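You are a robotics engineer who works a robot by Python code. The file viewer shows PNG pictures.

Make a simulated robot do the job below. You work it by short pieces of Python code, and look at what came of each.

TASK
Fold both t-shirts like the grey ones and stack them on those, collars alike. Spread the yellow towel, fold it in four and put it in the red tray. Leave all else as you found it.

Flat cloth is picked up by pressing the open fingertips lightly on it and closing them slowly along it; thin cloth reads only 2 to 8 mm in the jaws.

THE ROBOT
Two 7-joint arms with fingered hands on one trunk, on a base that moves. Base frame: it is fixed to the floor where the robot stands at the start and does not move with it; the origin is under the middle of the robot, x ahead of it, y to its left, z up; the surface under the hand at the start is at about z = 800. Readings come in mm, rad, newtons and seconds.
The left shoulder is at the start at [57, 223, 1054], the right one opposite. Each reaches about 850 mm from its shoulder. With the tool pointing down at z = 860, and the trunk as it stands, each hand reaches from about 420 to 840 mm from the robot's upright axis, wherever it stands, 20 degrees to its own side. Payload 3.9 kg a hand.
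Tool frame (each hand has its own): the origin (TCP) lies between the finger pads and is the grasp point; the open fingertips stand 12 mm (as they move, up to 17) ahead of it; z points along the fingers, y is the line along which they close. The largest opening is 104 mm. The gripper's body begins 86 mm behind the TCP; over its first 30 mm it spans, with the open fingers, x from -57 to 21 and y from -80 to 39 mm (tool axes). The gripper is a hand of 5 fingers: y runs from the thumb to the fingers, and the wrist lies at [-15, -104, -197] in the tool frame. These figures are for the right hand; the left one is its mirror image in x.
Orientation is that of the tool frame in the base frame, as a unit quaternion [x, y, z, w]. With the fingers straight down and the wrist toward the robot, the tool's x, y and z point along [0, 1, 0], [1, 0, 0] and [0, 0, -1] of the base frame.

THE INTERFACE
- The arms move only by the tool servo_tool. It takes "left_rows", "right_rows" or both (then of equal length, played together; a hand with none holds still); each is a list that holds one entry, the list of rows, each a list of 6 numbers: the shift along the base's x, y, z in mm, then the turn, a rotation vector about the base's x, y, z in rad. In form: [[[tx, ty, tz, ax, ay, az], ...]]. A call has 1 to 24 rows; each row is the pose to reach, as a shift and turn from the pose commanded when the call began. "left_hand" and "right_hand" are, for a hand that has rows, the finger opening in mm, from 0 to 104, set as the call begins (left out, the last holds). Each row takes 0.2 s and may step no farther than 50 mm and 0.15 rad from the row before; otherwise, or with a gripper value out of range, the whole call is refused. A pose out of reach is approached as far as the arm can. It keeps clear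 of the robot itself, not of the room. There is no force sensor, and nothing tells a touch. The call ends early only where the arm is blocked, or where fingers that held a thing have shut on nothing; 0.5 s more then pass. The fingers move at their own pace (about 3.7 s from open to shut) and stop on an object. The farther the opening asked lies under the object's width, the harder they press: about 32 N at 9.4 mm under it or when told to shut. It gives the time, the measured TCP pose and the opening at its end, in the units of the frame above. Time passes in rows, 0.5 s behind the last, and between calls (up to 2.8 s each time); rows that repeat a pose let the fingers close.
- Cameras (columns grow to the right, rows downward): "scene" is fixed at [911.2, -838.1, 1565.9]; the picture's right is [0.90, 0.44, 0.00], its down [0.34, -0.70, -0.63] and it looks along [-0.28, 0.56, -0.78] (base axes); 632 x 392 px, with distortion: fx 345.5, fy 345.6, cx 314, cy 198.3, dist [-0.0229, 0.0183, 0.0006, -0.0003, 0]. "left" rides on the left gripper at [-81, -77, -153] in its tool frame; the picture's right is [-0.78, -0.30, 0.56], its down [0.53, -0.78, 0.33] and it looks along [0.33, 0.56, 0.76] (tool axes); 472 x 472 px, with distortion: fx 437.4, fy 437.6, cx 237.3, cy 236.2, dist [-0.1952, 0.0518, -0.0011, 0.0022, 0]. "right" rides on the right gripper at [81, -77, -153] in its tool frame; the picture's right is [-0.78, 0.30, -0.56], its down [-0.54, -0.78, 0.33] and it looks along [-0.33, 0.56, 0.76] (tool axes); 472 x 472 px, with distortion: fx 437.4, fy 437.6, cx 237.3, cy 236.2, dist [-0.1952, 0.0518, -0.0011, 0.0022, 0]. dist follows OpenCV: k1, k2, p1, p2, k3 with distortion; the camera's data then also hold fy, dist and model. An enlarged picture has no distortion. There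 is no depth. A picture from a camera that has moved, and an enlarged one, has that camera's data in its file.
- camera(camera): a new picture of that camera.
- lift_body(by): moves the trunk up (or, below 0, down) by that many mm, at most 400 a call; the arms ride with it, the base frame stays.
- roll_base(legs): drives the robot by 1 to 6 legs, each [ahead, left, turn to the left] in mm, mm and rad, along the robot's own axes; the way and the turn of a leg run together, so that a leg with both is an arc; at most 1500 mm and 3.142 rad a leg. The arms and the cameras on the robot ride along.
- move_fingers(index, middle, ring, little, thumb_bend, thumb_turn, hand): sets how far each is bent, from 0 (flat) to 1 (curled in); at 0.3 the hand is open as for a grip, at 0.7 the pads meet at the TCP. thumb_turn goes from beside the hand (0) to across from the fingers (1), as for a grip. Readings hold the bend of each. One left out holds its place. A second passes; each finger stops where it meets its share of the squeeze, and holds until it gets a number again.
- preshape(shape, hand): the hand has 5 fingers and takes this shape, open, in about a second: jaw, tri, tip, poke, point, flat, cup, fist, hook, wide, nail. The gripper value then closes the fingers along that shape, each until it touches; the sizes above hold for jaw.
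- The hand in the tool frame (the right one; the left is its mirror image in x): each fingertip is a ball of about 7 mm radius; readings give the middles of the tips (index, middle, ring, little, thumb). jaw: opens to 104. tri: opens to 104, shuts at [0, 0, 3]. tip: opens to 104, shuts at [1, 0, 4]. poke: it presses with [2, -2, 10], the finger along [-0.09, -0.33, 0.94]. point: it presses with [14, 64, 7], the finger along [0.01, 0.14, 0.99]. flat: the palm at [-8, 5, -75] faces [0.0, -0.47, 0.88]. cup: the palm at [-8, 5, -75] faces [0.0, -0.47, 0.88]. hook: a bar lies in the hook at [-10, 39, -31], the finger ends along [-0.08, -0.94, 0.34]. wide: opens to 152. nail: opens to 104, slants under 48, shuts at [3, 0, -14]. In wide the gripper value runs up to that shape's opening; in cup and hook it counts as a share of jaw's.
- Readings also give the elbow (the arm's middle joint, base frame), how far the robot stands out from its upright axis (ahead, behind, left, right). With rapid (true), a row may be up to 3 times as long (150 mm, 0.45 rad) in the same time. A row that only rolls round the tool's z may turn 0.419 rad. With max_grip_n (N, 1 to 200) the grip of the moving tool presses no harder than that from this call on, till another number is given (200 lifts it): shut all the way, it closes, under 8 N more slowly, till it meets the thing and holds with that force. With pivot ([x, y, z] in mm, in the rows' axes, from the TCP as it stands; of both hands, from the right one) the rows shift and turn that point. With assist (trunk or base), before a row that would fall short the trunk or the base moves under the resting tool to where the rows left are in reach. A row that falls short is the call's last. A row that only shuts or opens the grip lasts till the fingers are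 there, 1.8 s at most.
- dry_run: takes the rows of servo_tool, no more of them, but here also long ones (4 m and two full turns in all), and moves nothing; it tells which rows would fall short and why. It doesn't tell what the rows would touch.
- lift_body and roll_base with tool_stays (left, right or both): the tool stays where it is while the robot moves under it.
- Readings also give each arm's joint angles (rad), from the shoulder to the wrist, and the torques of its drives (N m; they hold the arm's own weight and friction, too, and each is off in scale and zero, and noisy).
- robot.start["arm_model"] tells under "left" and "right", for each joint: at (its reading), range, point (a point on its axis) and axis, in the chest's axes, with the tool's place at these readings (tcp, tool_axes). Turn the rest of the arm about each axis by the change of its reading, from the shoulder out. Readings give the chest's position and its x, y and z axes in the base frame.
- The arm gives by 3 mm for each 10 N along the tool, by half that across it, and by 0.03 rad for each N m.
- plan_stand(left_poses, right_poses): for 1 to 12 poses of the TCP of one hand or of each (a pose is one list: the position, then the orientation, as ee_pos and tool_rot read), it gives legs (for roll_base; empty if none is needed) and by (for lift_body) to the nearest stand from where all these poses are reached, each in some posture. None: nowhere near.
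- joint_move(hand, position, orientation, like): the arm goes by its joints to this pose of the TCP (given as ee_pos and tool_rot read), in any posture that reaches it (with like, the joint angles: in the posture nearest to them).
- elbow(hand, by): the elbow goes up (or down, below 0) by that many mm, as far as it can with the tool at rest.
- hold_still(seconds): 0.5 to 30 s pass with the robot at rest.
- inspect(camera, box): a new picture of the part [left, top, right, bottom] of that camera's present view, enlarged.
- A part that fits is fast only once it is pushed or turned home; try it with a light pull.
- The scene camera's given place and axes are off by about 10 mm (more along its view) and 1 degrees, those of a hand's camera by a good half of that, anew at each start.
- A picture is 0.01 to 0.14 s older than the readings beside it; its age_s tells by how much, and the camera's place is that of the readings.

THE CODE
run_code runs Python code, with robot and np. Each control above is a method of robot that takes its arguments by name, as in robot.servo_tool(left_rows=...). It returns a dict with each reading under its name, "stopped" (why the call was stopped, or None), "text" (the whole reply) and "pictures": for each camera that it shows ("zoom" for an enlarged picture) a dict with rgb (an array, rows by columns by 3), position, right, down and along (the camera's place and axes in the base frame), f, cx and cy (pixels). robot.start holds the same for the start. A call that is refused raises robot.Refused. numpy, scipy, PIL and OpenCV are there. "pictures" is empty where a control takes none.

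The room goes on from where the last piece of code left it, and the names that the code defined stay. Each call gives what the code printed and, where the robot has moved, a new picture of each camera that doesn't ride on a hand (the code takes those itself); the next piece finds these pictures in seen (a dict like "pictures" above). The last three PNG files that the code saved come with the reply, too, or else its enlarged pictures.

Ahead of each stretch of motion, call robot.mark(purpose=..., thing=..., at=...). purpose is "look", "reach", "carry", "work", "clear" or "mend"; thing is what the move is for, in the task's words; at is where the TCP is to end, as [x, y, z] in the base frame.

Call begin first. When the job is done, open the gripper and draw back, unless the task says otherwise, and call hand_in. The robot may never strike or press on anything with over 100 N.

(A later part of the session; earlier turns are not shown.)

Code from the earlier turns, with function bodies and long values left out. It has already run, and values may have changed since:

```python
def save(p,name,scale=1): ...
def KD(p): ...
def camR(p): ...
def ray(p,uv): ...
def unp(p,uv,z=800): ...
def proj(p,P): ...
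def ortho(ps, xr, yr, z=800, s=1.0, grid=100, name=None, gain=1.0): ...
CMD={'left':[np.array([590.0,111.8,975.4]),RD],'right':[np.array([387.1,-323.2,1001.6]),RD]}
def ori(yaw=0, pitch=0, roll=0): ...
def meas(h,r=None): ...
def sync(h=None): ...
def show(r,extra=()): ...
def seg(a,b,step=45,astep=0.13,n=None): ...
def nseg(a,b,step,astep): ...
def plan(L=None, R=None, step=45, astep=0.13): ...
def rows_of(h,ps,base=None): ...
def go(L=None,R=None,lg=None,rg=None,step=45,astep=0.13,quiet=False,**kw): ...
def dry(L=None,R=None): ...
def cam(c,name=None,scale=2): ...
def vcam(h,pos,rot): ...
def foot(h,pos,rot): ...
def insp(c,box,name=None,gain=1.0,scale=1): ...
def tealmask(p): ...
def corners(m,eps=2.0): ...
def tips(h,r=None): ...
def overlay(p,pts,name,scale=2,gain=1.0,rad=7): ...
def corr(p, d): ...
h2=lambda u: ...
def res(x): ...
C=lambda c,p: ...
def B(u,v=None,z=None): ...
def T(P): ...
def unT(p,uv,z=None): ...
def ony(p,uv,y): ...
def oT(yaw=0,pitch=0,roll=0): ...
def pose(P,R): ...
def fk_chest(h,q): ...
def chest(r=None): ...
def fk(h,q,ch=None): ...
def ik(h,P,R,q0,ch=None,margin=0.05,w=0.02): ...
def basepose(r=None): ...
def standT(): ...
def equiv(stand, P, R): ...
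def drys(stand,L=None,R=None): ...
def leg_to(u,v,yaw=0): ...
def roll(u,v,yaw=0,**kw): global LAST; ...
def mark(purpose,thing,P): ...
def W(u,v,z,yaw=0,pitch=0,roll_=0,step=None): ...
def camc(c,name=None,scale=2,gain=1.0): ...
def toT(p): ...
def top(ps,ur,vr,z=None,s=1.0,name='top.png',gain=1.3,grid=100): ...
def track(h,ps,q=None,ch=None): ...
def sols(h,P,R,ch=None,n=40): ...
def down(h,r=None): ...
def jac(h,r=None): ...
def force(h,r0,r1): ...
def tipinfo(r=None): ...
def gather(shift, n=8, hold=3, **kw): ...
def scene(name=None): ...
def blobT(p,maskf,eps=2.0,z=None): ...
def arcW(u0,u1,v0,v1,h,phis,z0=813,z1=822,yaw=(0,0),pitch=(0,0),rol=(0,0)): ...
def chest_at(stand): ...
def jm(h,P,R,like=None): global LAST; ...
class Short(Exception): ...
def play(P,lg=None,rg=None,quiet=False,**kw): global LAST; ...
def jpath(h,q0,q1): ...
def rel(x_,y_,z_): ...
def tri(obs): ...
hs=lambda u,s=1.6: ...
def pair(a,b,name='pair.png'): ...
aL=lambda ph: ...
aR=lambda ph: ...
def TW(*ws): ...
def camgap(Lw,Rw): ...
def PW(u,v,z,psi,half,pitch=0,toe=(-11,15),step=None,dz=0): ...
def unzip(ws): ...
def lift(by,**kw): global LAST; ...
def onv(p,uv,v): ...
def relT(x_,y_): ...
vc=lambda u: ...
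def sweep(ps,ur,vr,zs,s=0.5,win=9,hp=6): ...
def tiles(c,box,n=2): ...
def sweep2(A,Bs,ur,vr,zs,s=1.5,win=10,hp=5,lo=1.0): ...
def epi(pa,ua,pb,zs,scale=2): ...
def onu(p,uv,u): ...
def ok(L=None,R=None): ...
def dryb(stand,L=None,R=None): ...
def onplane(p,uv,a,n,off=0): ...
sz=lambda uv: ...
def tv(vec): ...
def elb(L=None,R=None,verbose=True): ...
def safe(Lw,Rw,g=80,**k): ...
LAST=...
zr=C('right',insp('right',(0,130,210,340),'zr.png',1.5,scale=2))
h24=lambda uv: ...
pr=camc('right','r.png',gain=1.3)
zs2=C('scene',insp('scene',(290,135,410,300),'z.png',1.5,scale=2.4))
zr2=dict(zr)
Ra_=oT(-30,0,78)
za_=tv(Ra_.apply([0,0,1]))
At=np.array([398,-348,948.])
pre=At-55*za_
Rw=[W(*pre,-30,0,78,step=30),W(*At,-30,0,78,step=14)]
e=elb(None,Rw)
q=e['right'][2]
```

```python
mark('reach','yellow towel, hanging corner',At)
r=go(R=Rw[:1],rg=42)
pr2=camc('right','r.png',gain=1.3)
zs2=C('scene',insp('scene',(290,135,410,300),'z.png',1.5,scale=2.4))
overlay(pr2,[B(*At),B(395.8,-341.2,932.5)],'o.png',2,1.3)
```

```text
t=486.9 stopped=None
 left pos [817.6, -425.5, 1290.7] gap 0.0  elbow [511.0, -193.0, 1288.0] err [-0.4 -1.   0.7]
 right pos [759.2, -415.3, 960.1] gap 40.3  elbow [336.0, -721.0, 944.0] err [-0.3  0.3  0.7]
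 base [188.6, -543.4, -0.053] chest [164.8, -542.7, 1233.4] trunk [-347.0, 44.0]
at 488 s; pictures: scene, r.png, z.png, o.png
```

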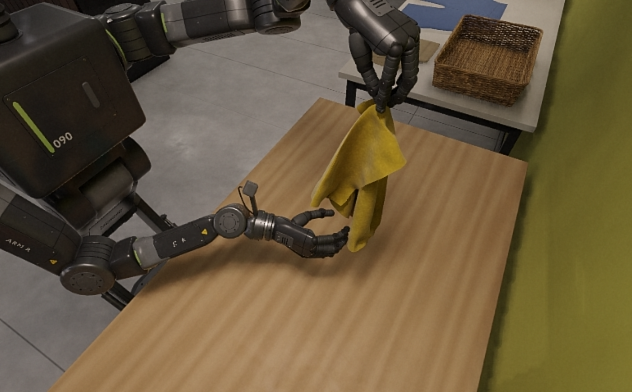

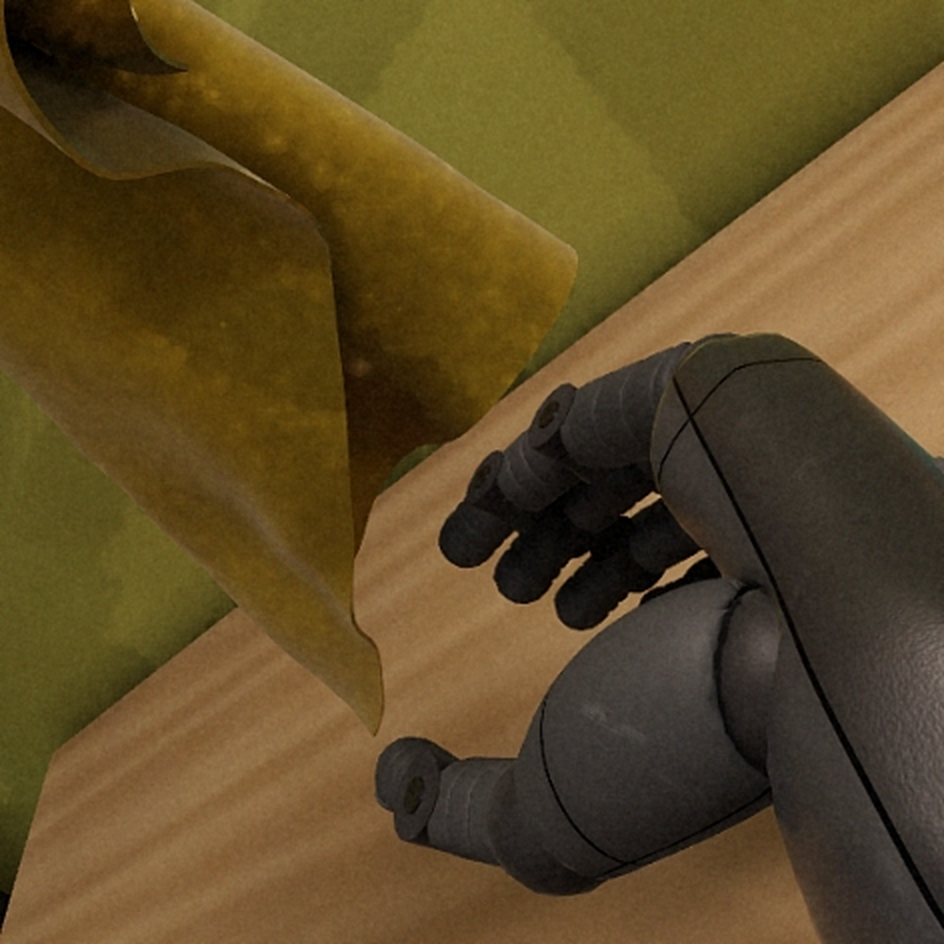

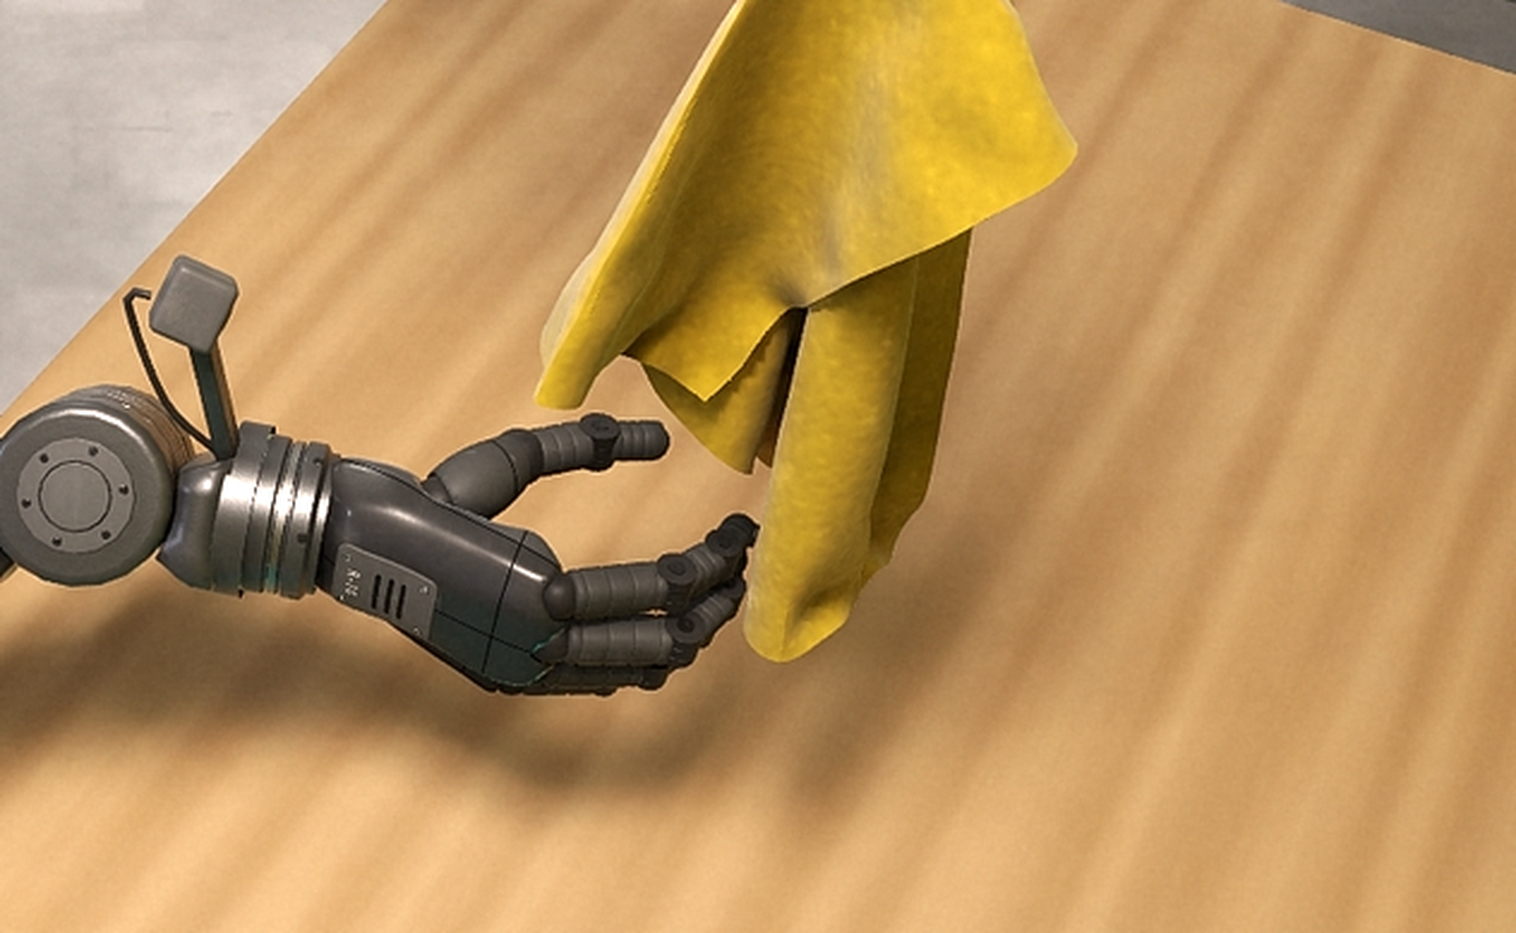

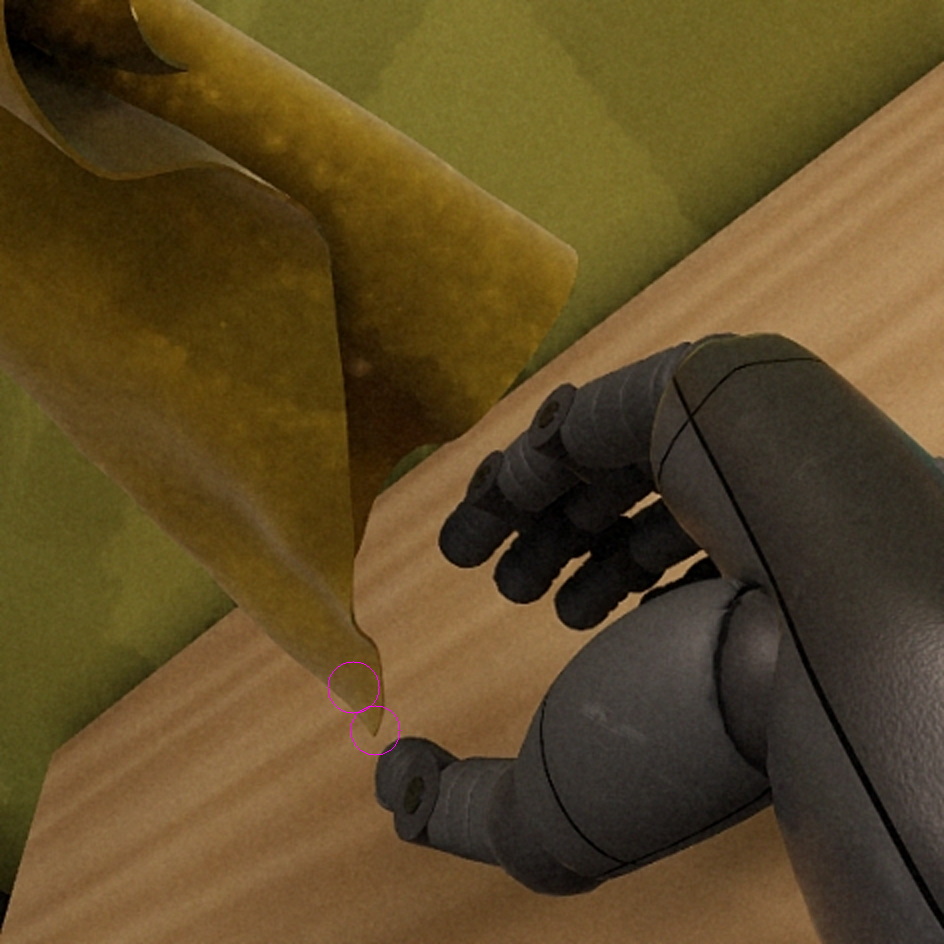

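```python
print(tri([(pr,h2((196,775))),(pr2,h2((375,736)))]))
At=np.array([400,-345,949.])
r=go(R=[W(*At,-30,0,78,step=14)],quiet=True)
pr=camc('right','r0.png',gain=1.4)
r=play({'right':[tuple(CMD['right'])]*9},rg=0,quiet=True); tipinfo()
pr=camc('right','r.png',gain=1.4)
```

```text
(array([ 400.5, -335.2,  926.5]), [0.0, 0.0])
left tcp [ 429.7 -400.9 1290.8] tips z [1280.2 1281.3 1283.6 1295.2 1279.7] bend [0.7, 0.7, 0.72, 0.72, 0.7, 1.0] gap 0.0 tq [17.91, -0.15, 6.25, 0.17, -0.48, 0.97, -0.06]
right tcp [ 399.7 -345.8  950.1] tips z [949.4 934.2 916.3 903.9 942. ] bend [0.7, 0.7, 0.72, 0.72, 0.7, 1.0] gap 0.0 tq [15.48, -5.68, 3.91, 3.62, -0.62, -0.03, -0.14]
at 499 s; pictures: scene, r0.png, r.png
```

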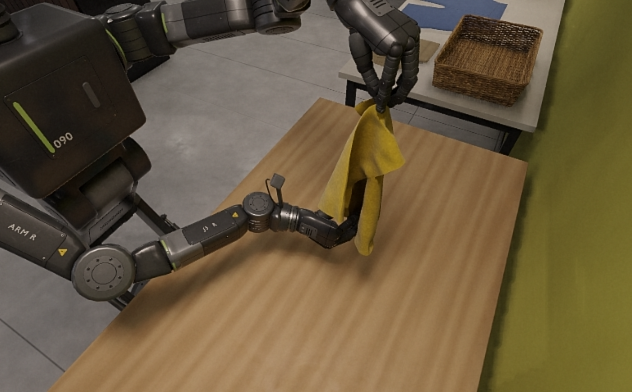

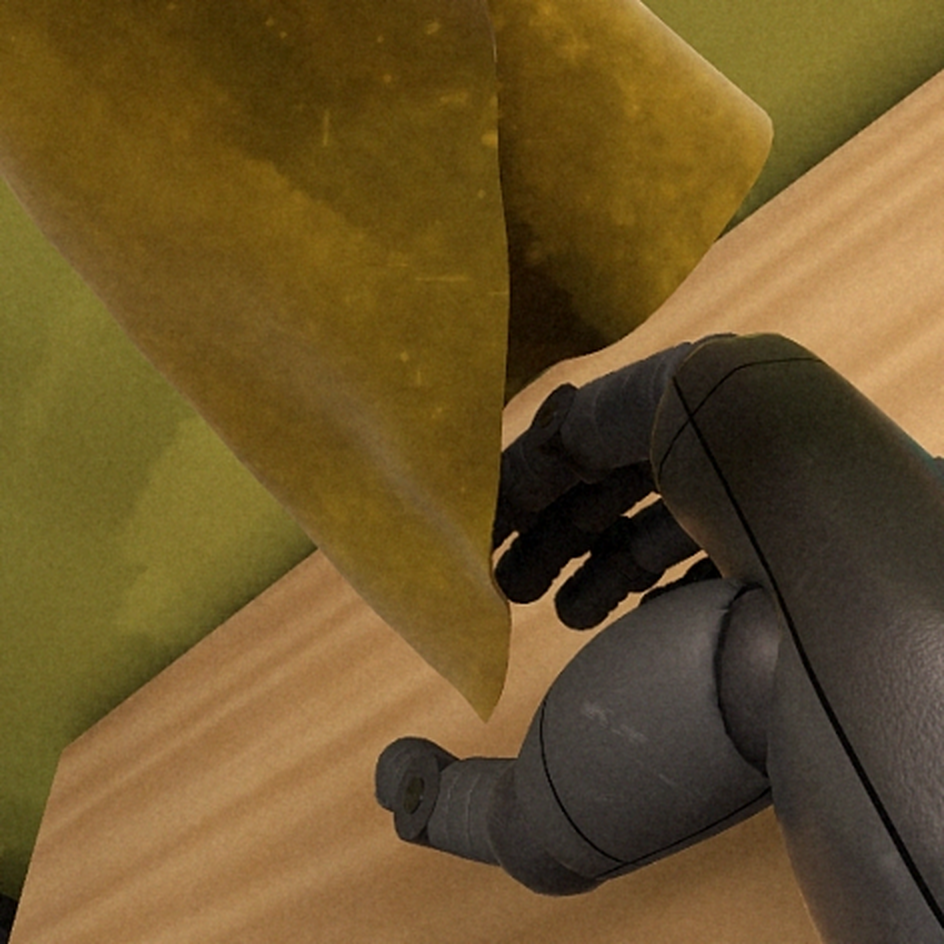

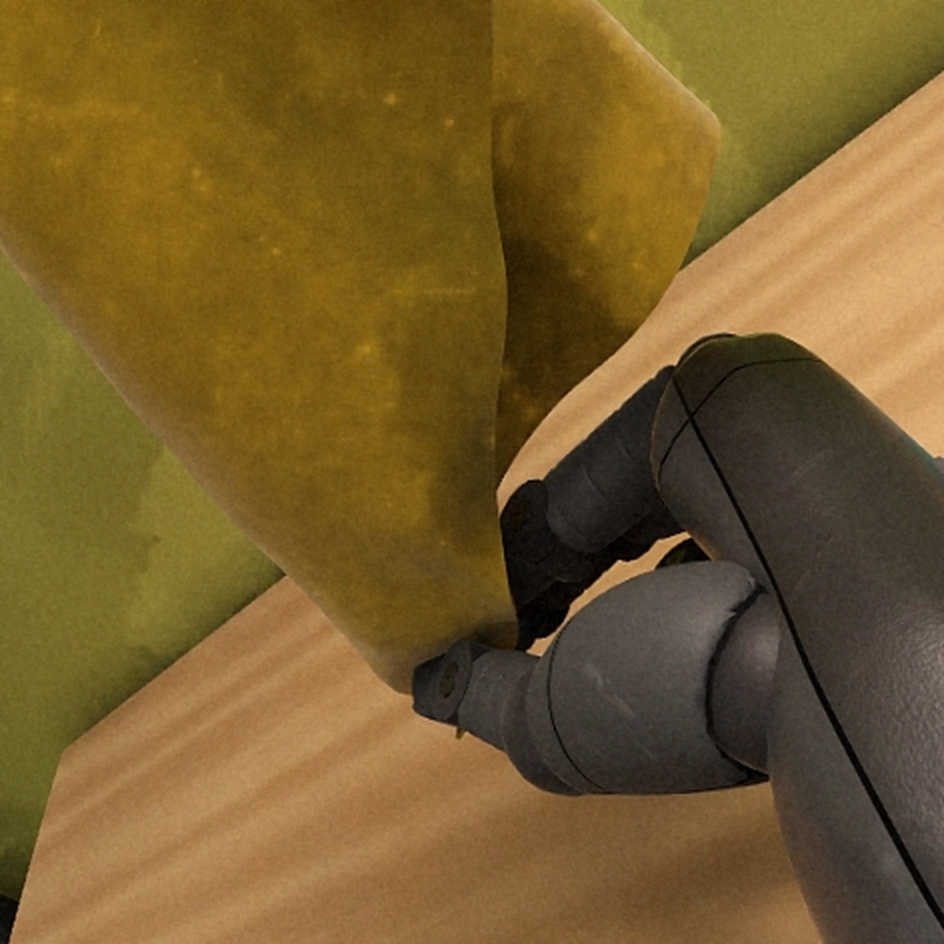

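```python
Rw=[W(415,-520,1010,-15,0,70),W(425,-650,1130,0,6,48),W(430,-660,1320,0,15,15)]
Lw=[W(425,-335,1240,-10,8,0),W(420,-345,1130,0,4,-30),W(410,-490,1050,10,0,-62)]
L3=[W(350,-420,1030,20,0,-68,step=25)]
print(safe(Lw+L3,Rw+[Rw[-1]])); e=elb(Lw+L3,Rw+[Rw[-1]])
P=plan(Lw,Rw); print([round(float(np.linalg.norm(a[0]-b[0]))) for a,b in zip(P['left'],P['right'])])
```

```text
True
{'left': (1039, 1039, array([ 0.51,  0.83, -0.64,  1.92,  0.66, -0.54,  1.64])), 'right': (1029, 1446, array([ 2.4 ,  0.41, -2.52,  1.14, -0.17,  0.5 ,  2.95]))}
[320, 300, 289, 287, 295, 279, 271, 273, 285, 305, 283, 273, 277, 293, 320]
at 499 s; pictures: scene
```

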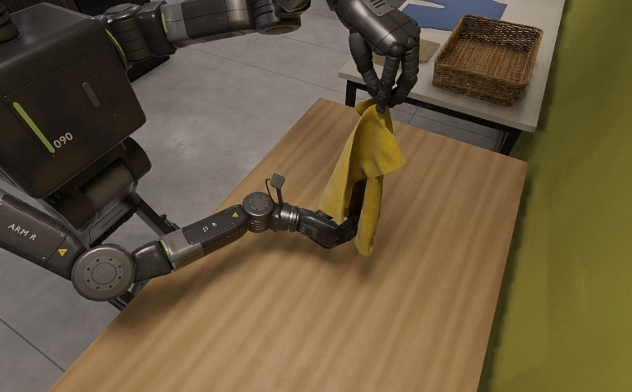

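```python
def traj(h,Ws,every=2):
    P=plan(**{('L' if h=='left' else 'R'):Ws})[h]; q=np.array(LAST[h+'_joint angles'])
    for i,(p_,R_) in enumerate(P):
        q,ep,er=ik(h,p_,R_,q,None)
        if i%every==0 or i==len(P)-1: print(T(p_).round(),q.round(2),round(fk(h,q)[2][3][2]))
print(LAST['right_joint angles'])
Rw=[W(405,-500,990,-20,0,52),W(420,-650,1110,-5,4,28),W(430,-660,1320,0,15,8)]
traj('right',Rw)
```

```text
[0.871, -0.094, -1.36, 1.082, -0.616, -0.742, 2.998]
[ 401. -384.  959.] [ 0.92  0.05 -1.35  1.26 -0.37 -0.76  2.74] 1036
[ 404. -461.  980.] [ 1.11  0.3  -1.44  1.5   0.11 -0.8   2.41] 1092
[ 408. -530. 1014.] [ 1.34  0.48 -1.54  1.61  0.51 -0.8   2.11] 1162
[ 414. -590. 1062.] [ 1.55  0.59 -1.63  1.63  0.87 -0.79  1.77] 1226
[ 420. -650. 1110.] [ 1.73  0.67 -1.67  1.58  1.2  -0.84  1.37] 1272
[ 424. -654. 1194.] [ 1.89  0.61 -1.65  1.53  1.26 -1.01  1.25] 1320
[ 428. -658. 1278.] [ 2.04  0.53 -1.63  1.41  1.32 -1.14  1.09] 1364
[ 430. -660. 1320.] [ 2.11  0.47 -1.63  1.32  1.35 -1.2   0.99] 1385
at 499 s; pictures: none, as the robot has not moved
```

```python
if safe(Lw+L3,Rw+[Rw[-1]]):
    mark('work','yellow towel, hang it from a corner',(430,-660,1320))
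    r=go(L=Lw,R=Rw,step=35)
    print(LAST['left_joint angles'],LAST['right_joint angles'])
    P=plan(L3,None); P['left']=[tuple(CMD['left'])]*4+list(P['left'])
    r=play(P,lg=42)
```

```text
t=504.1 stopped=None
 left pos [793.2, -514.6, 1052.2] gap 0.0  elbow [441.0, -155.0, 1067.0] err [ 0.4 -1.5  2.2]
 right pos [802.3, -685.5, 1321.0] gap 0.0  elbow [445.0, -917.0, 1378.0] err [-0.5 -1.5  1. ]
 base [188.6, -543.4, -0.053] chest [164.9, -544.5, 1233.2] trunk [-347.0, 44.0]
[0.871, 0.635, -0.836, 1.627, 0.984, -0.635, 1.293] [2.082, 0.475, -1.571, 1.321, 1.312, -1.236, 0.988]
t=506.9 stopped=None
 left pos [736.6, -440.2, 1031.9] gap 42.5  elbow [353.0, -99.0, 1038.0] err [-0.4 -0.5  1.9]
 right pos [801.8, -684.7, 1321.4] gap 0.0  elbow [445.0, -916.0, 1378.0] err [-1.  -0.7  1.4]
 base [188.6, -543.4, -0.053] chest [163.7, -543.7, 1233.2] trunk [-347.0, 44.0]
at 507 s; pictures: scene
```

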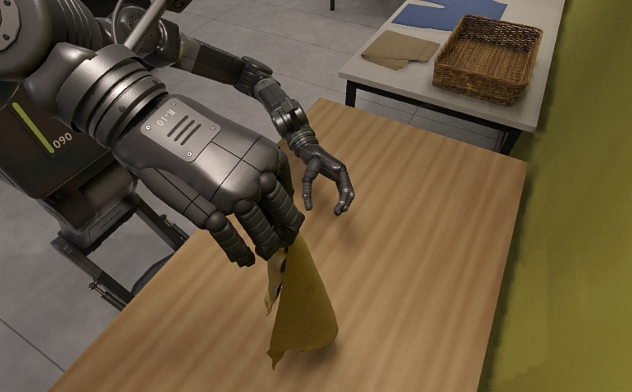

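```python
pl=camc('left','l.png',gain=1.3); pr=camc('right','r.png',gain=1.3)
zs=C('scene',insp('scene',(200,150,420,392),'z.png',1.4,scale=2.4))
```

```text
at 509 s; pictures: l.png, r.png, z.png
```

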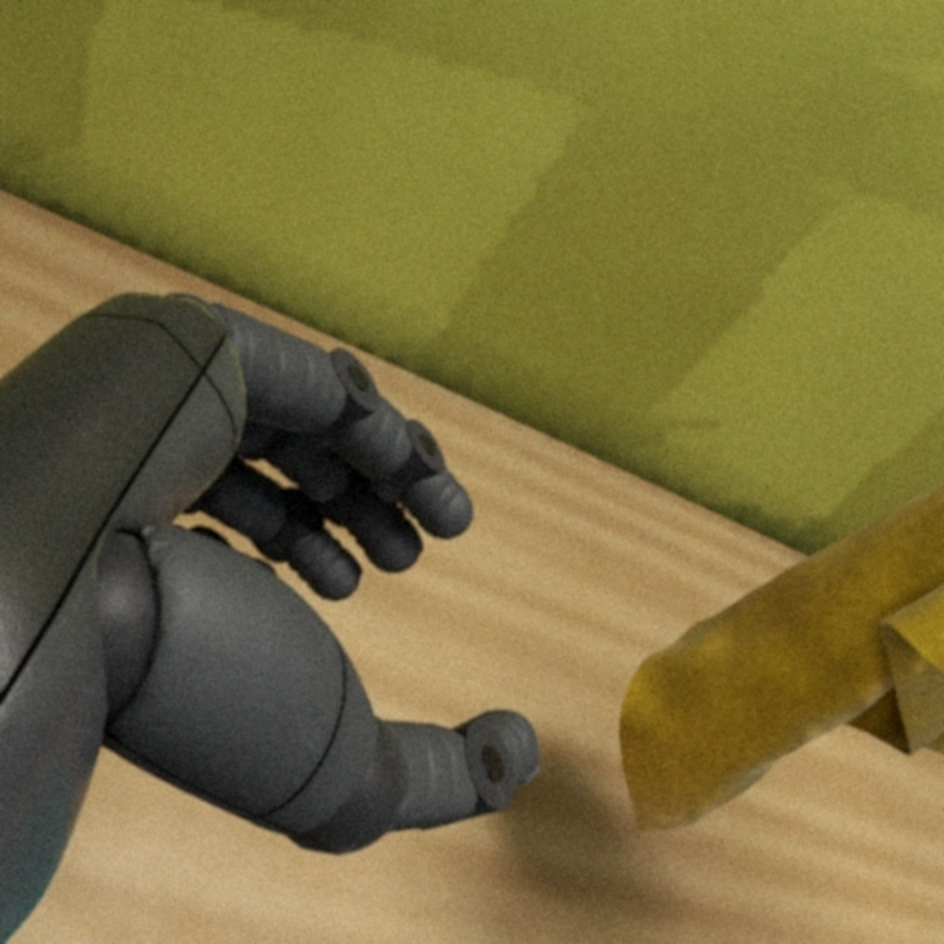

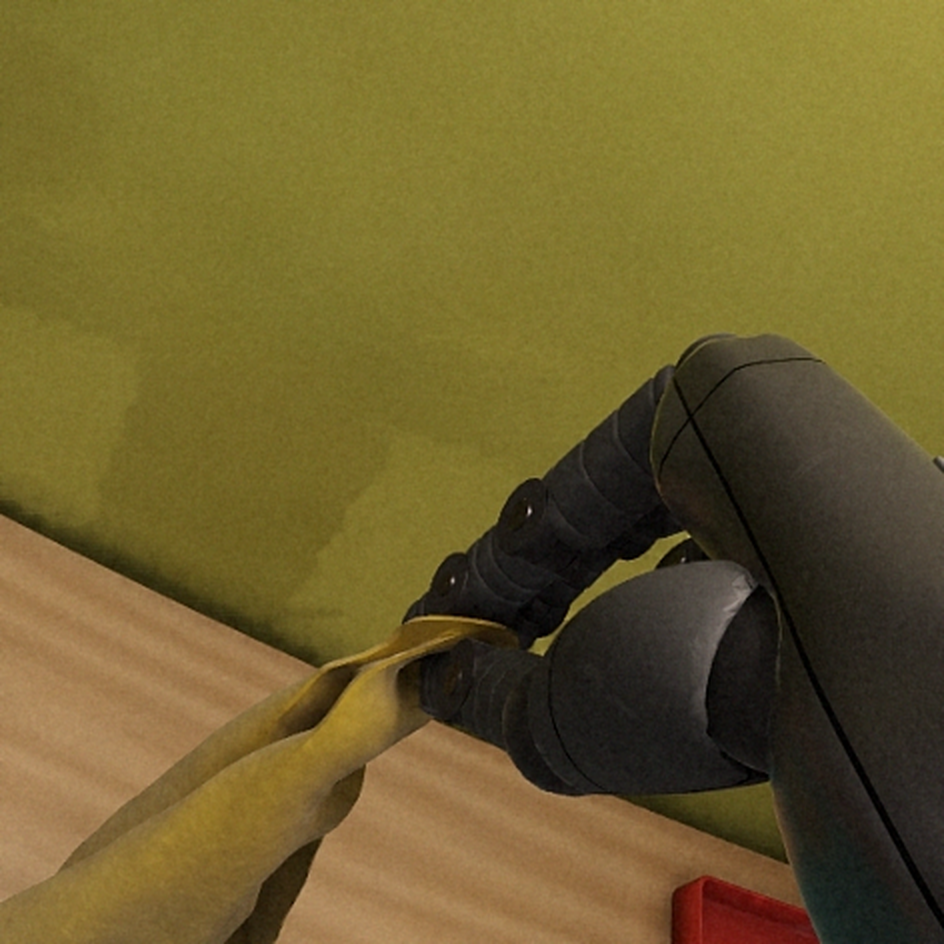

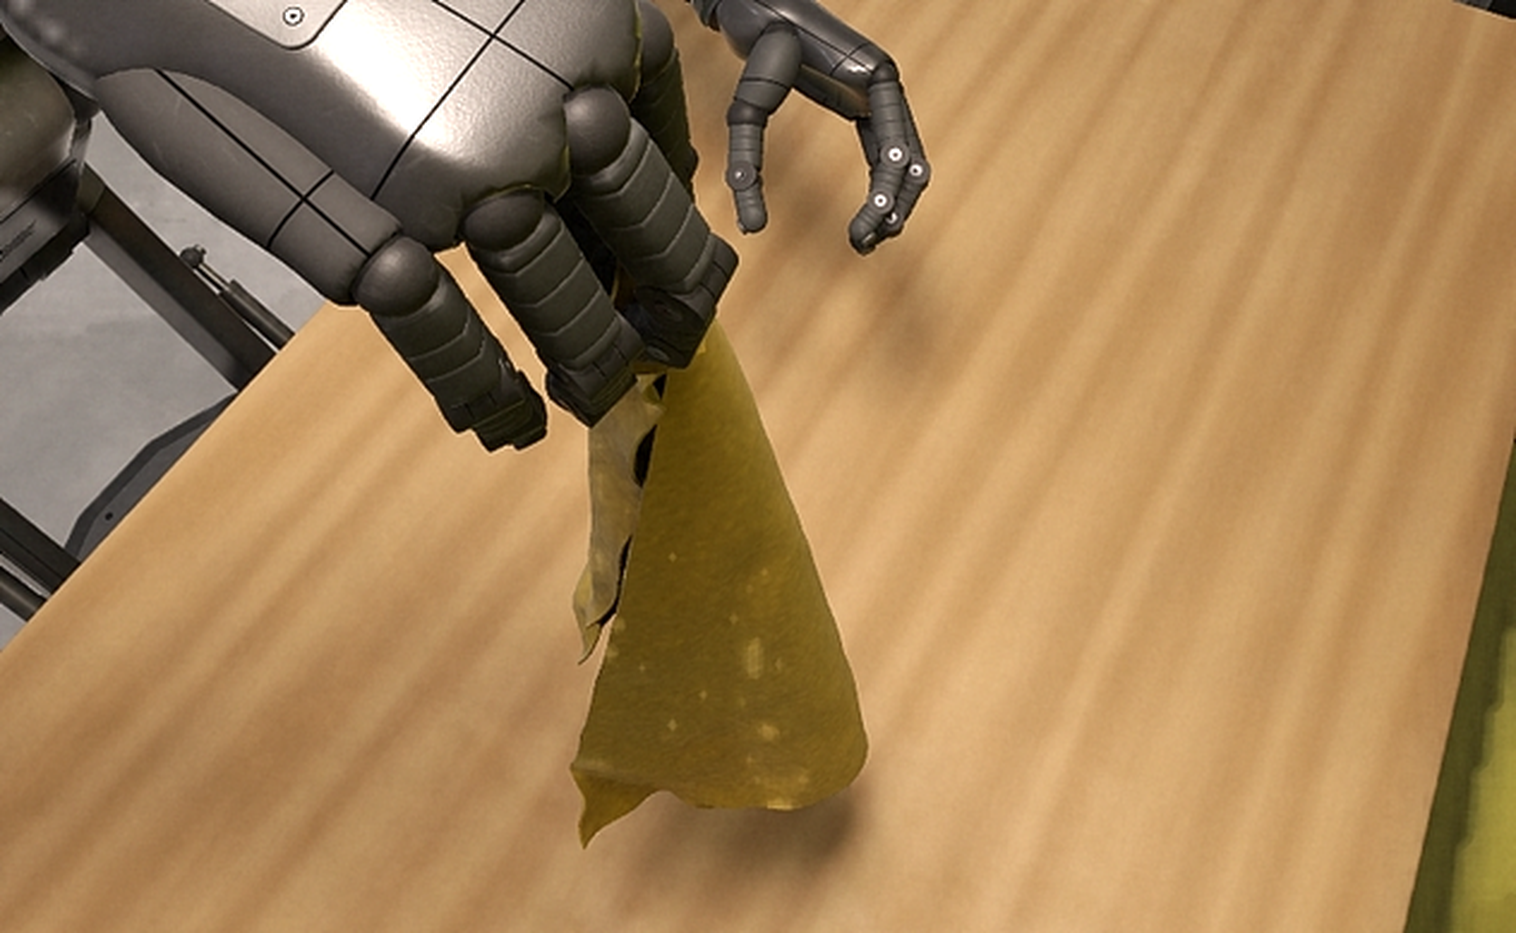

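```python
for uv in [(585,848),(583,662),(572,768),(865,750)]:
    print(uv,[np.ravel(unT(zs,h24(uv),z_)).round() for z_ in (900,950,1000,1050)])
print(tri([(zs,h24((583,662))),(pl,h2((908,750)))]))
print(tri([(zs,h24((585,848))),(pl,h2((908,750)))]))
print(tri([(zs,h24((585,848))),(pl,h2((640,828)))]))
zl=C('left',insp('left',(290,230,472,430),'zl.png',1.7,scale=2))
zs=C('scene',insp('scene',(245,235,325,385),'z.png',1.7,scale=2.4))
```

```text
(585, 848) [array([ 385., -710.,  900.]), array([ 397., -717.,  950.]), array([ 409., -724., 1000.]), array([ 421., -731., 1050.])]
(583, 662) [array([ 335., -638.,  900.]), array([ 351., -650.,  950.]), array([ 366., -663., 1000.]), array([ 382., -675., 1050.])]
(572, 768) [array([ 359., -684.,  900.]), array([ 373., -693.,  950.]), array([ 387., -701., 1000.]), array([ 401., -710., 1050.])]
(865, 750) [array([ 480., -608.,  900.]), array([ 485., -622.,  950.]), array([ 490., -637., 1000.]), array([ 495., -651., 1050.])]
(array([ 380. , -653.6,  996.3]), [16.9, 16.9])
(array([ 412.7, -711.5,  961.8]), [14.8, 14.8])
(array([ 400.3, -676.4,  827.5]), [40.2, 40.2])
at 512 s; pictures: zl.png, z.png
```

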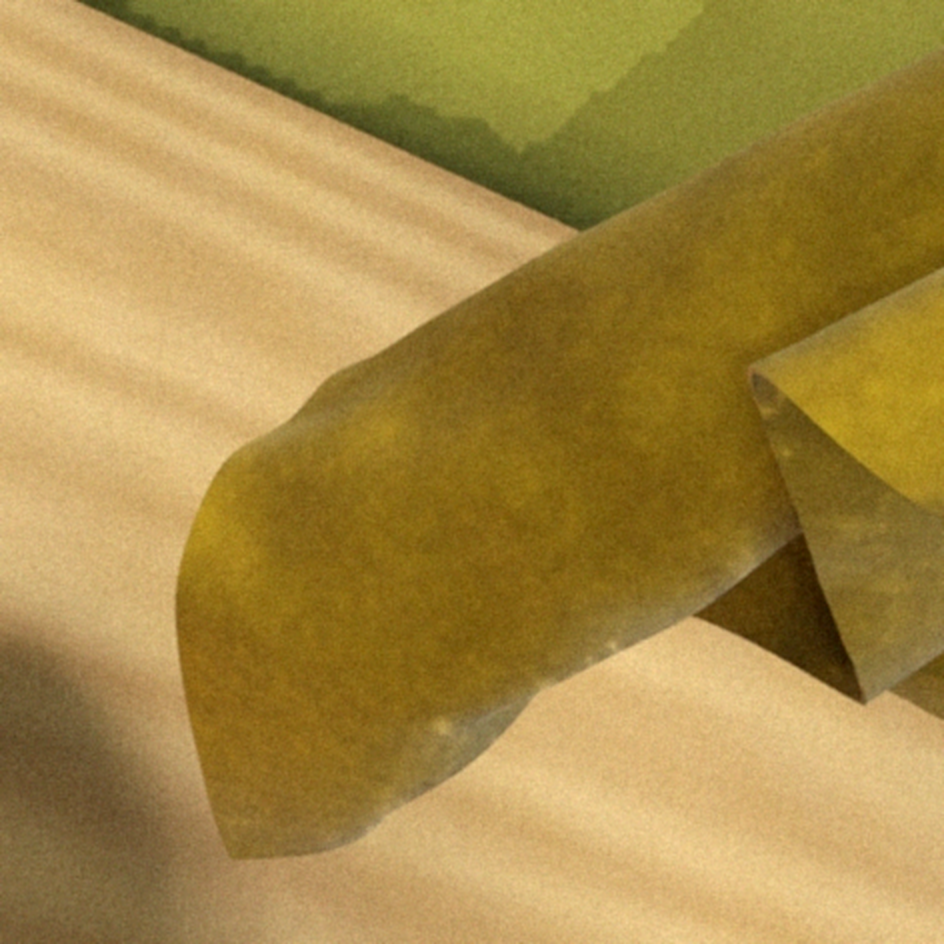

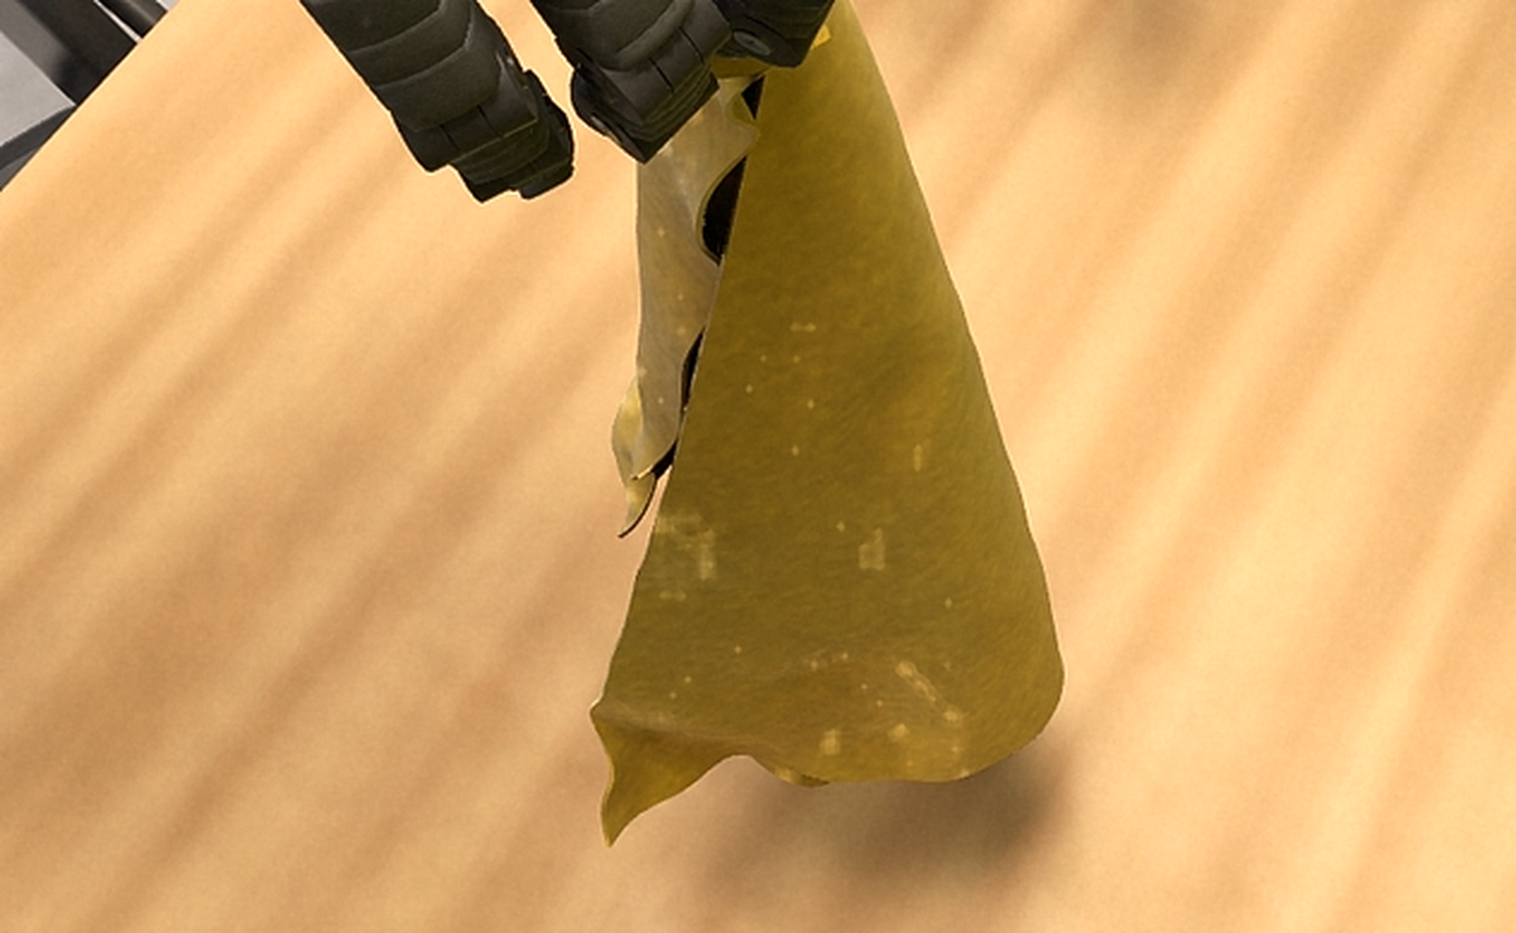

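```python
Rw=[W(450,-600,1335,-28,15,8),W(470,-520,1345,-55,15,8)]
Lw=[W(320,-410,1010,38,0,-72),W(290,-440,985,55,0,-75)]
print(safe(Lw,Rw)); traj('right',Rw,3); traj('left',Lw+[W(410,-525,975,60,0,-78)],3)
```

```text
elbow low {'left': (906, 906, array([-0.08,  0.11, -0.37,  2.15, -0.57, -0.8 ,  2.  ])), 'right': (1368, 1368, array([ 2.03, -0.35, -1.46,  0.34,  0.82, -1.75,  1.52]))}
False
[ 435. -645. 1324.] [ 2.1   0.38 -1.61  1.25  1.26 -1.3   1.11] 1388
[ 450. -600. 1335.] [ 2.13  0.05 -1.69  0.9   1.21 -1.51  1.35] 1405
[ 465. -540. 1342.] [ 2.04 -0.35 -1.43  0.31  0.82 -1.68  1.39] 1370
[ 470. -520. 1345.] [ 2.03 -0.35 -1.46  0.34  0.82 -1.75  1.52] 1368
[ 340. -417. 1023.] [ 0.37  0.75 -0.51  1.99  0.44 -0.61  1.76] 1007
[ 310. -420. 1002.] [ 0.07  0.41 -0.36  2.15 -0.15 -0.79  1.94] 931
[ 320. -461.  982.] [ 0.01  0.03 -0.39  2.03 -0.65 -0.79  2.04] 905
[ 410. -525.  975.] [ 0.24 -0.22 -0.35  1.59 -0.96 -0.68  2.23] 928
at 512 s; pictures: none, as the robot has not moved
```

```python
Rw=[W(435,-620,1335,-25,18,8),W(440,-575,1350,-48,22,8)]
Lw=[W(325,-440,1020,32,0,-68),W(300,-490,1005,45,0,-68)]
print(safe(Lw,Rw)); traj('right',Rw,3); traj('left',Lw+[W(385,-580,985,50,0,-72)],3)
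```

```text
True
[ 431. -650. 1324.] [ 2.1   0.41 -1.61  1.3   1.26 -1.29  1.11] 1387
[ 435. -620. 1335.] [ 2.15  0.18 -1.69  1.13  1.17 -1.5   1.41] 1409
[ 439. -586. 1346.] [ 2.15 -0.14 -1.76  0.73  1.13 -1.67  1.51] 1405
[ 440. -575. 1350.] [ 2.13 -0.31 -1.8   0.44  1.11 -1.7   1.45] 1389
[ 338. -430. 1025.] [ 0.39  0.72 -0.53  2.02  0.41 -0.68  1.77] 1003
[ 300. -490. 1005.] [ 0.17  0.27 -0.56  2.16 -0.34 -1.05  1.95] 921
[ 385. -580.  985.] [ 0.34 -0.06 -0.61  1.68 -0.66 -0.9   2.14] 929
at 512 s; pictures: scene
```

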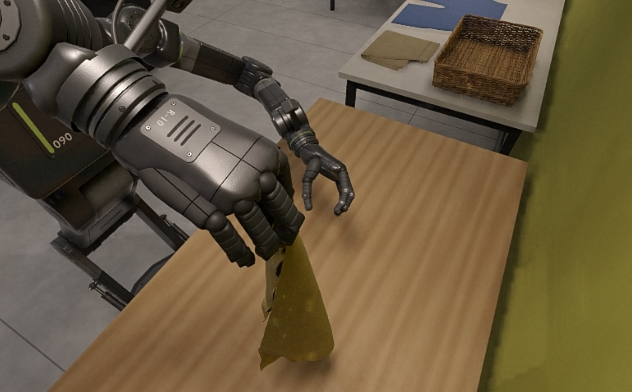

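```python
Rw=[W(430,-625,1335,-24,19,8,step=15),W(432,-588,1348,-46,24,8,step=15)]
Lw=[W(325,-445,1022,32,0,-66),W(295,-500,1010,44,0,-66)]
if safe(Lw,Rw):
    mark('reach','yellow towel, next corner',(295,-500,1010))
    r=go(L=Lw,R=Rw,step=20,astep=0.08)
print(LAST['left_joint angles'],LAST['right_joint angles'])
```

```text
t=514.5 stopped=None
 left pos [677.2, -518.0, 1011.8] gap 42.5  elbow [303.0, -249.0, 926.0] err [-0.2 -1.6  1.8]
 right pos [808.3, -612.7, 1348.7] gap 0.0  elbow [464.0, -713.0, 1404.0] err [-0.7 -0.4  0.7]
 base [188.6, -543.4, -0.053] chest [163.9, -543.9, 1233.2] trunk [-347.0, 44.0]
[0.222, 0.284, -0.613, 2.187, -0.323, -1.145, 1.953] [2.15, -0.162, -1.754, 0.744, 1.061, -1.751, 1.569]
at 515 s; pictures: scene
```

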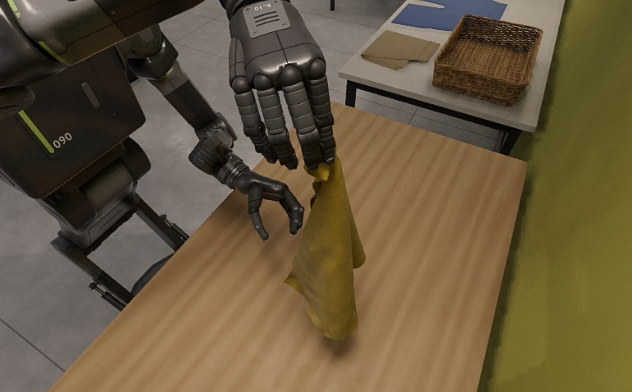

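```python
pl=camc('left','l.png',gain=1.4)
zs=C('scene',insp('scene',(220,200,380,380),'z.png',1.6,scale=2.4))
```

```text
at 516 s; pictures: l.png, z.png
```

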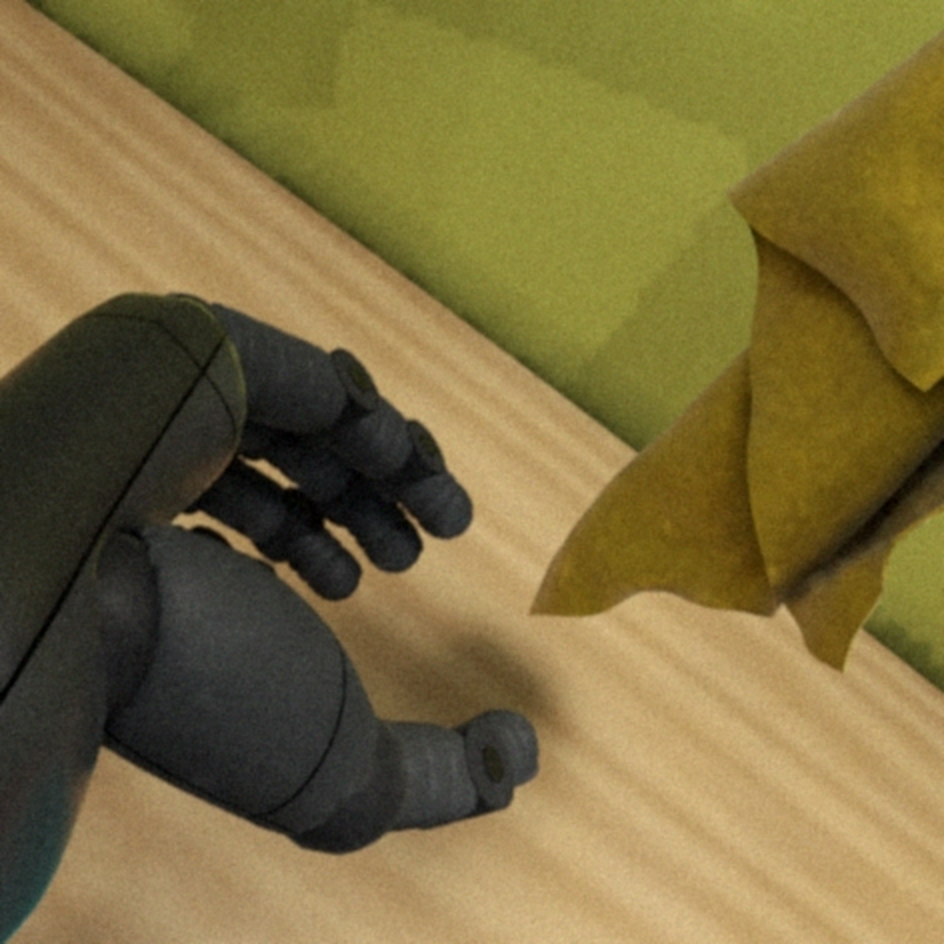

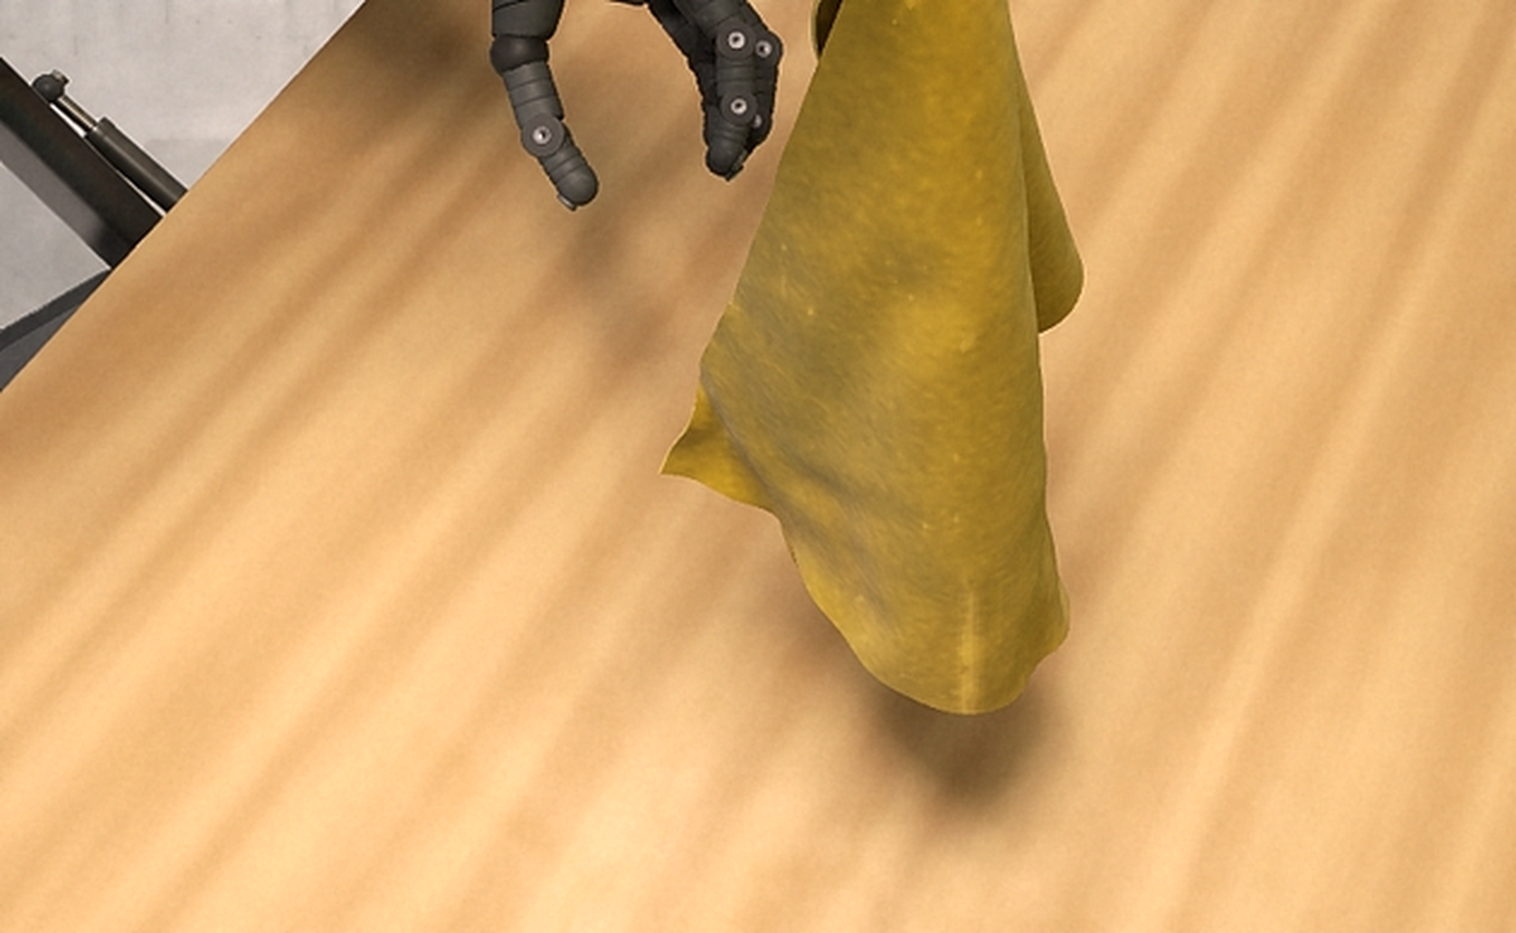

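```python
print(standT(), T(CMD['left'][0]), T(CMD['right'][0]))
print({k:(v if k!='rgb' else v.shape) for k,v in zs.items()})
```

```text
(array([-191.4, -555.5]), np.float64(0.32)) [ 295. -500. 1010.] [ 432. -588. 1348.]
{'position': array([ 909.71, -834.06, 1576.21]), 'right': array([ 0.9 ,  0.43, -0.01]), 'down': array([ 0.33, -0.7 , -0.64]), 'along': array([-0.28,  0.57, -0.77]), 'f': 744.1, 'cx': 346.1, 'cy': -3.6, 'age_s': 0.063, 'rgb': (389, 632, 3)}
at 516 s; pictures: none, as the robot has not moved
```

```python
pl=camc('left','pl.png',gain=1.3)
ps=scene()
c=proj(ps,[B(400,-590,1100)])[0]; print(c)
zs=C('scene',insp('scene',[c[0]-90,max(0,c[1]-75),c[0]+90,max(0,c[1]-75)+130],'zs.png',1.2,2))
print(zs['rgb'].shape)
pr=camc('right','pr.png',gain=1.3)
```

```text
[301.49 267.58]
(389, 632, 3)
at 516 s; pictures: pl.png, zs.png, pr.png
```

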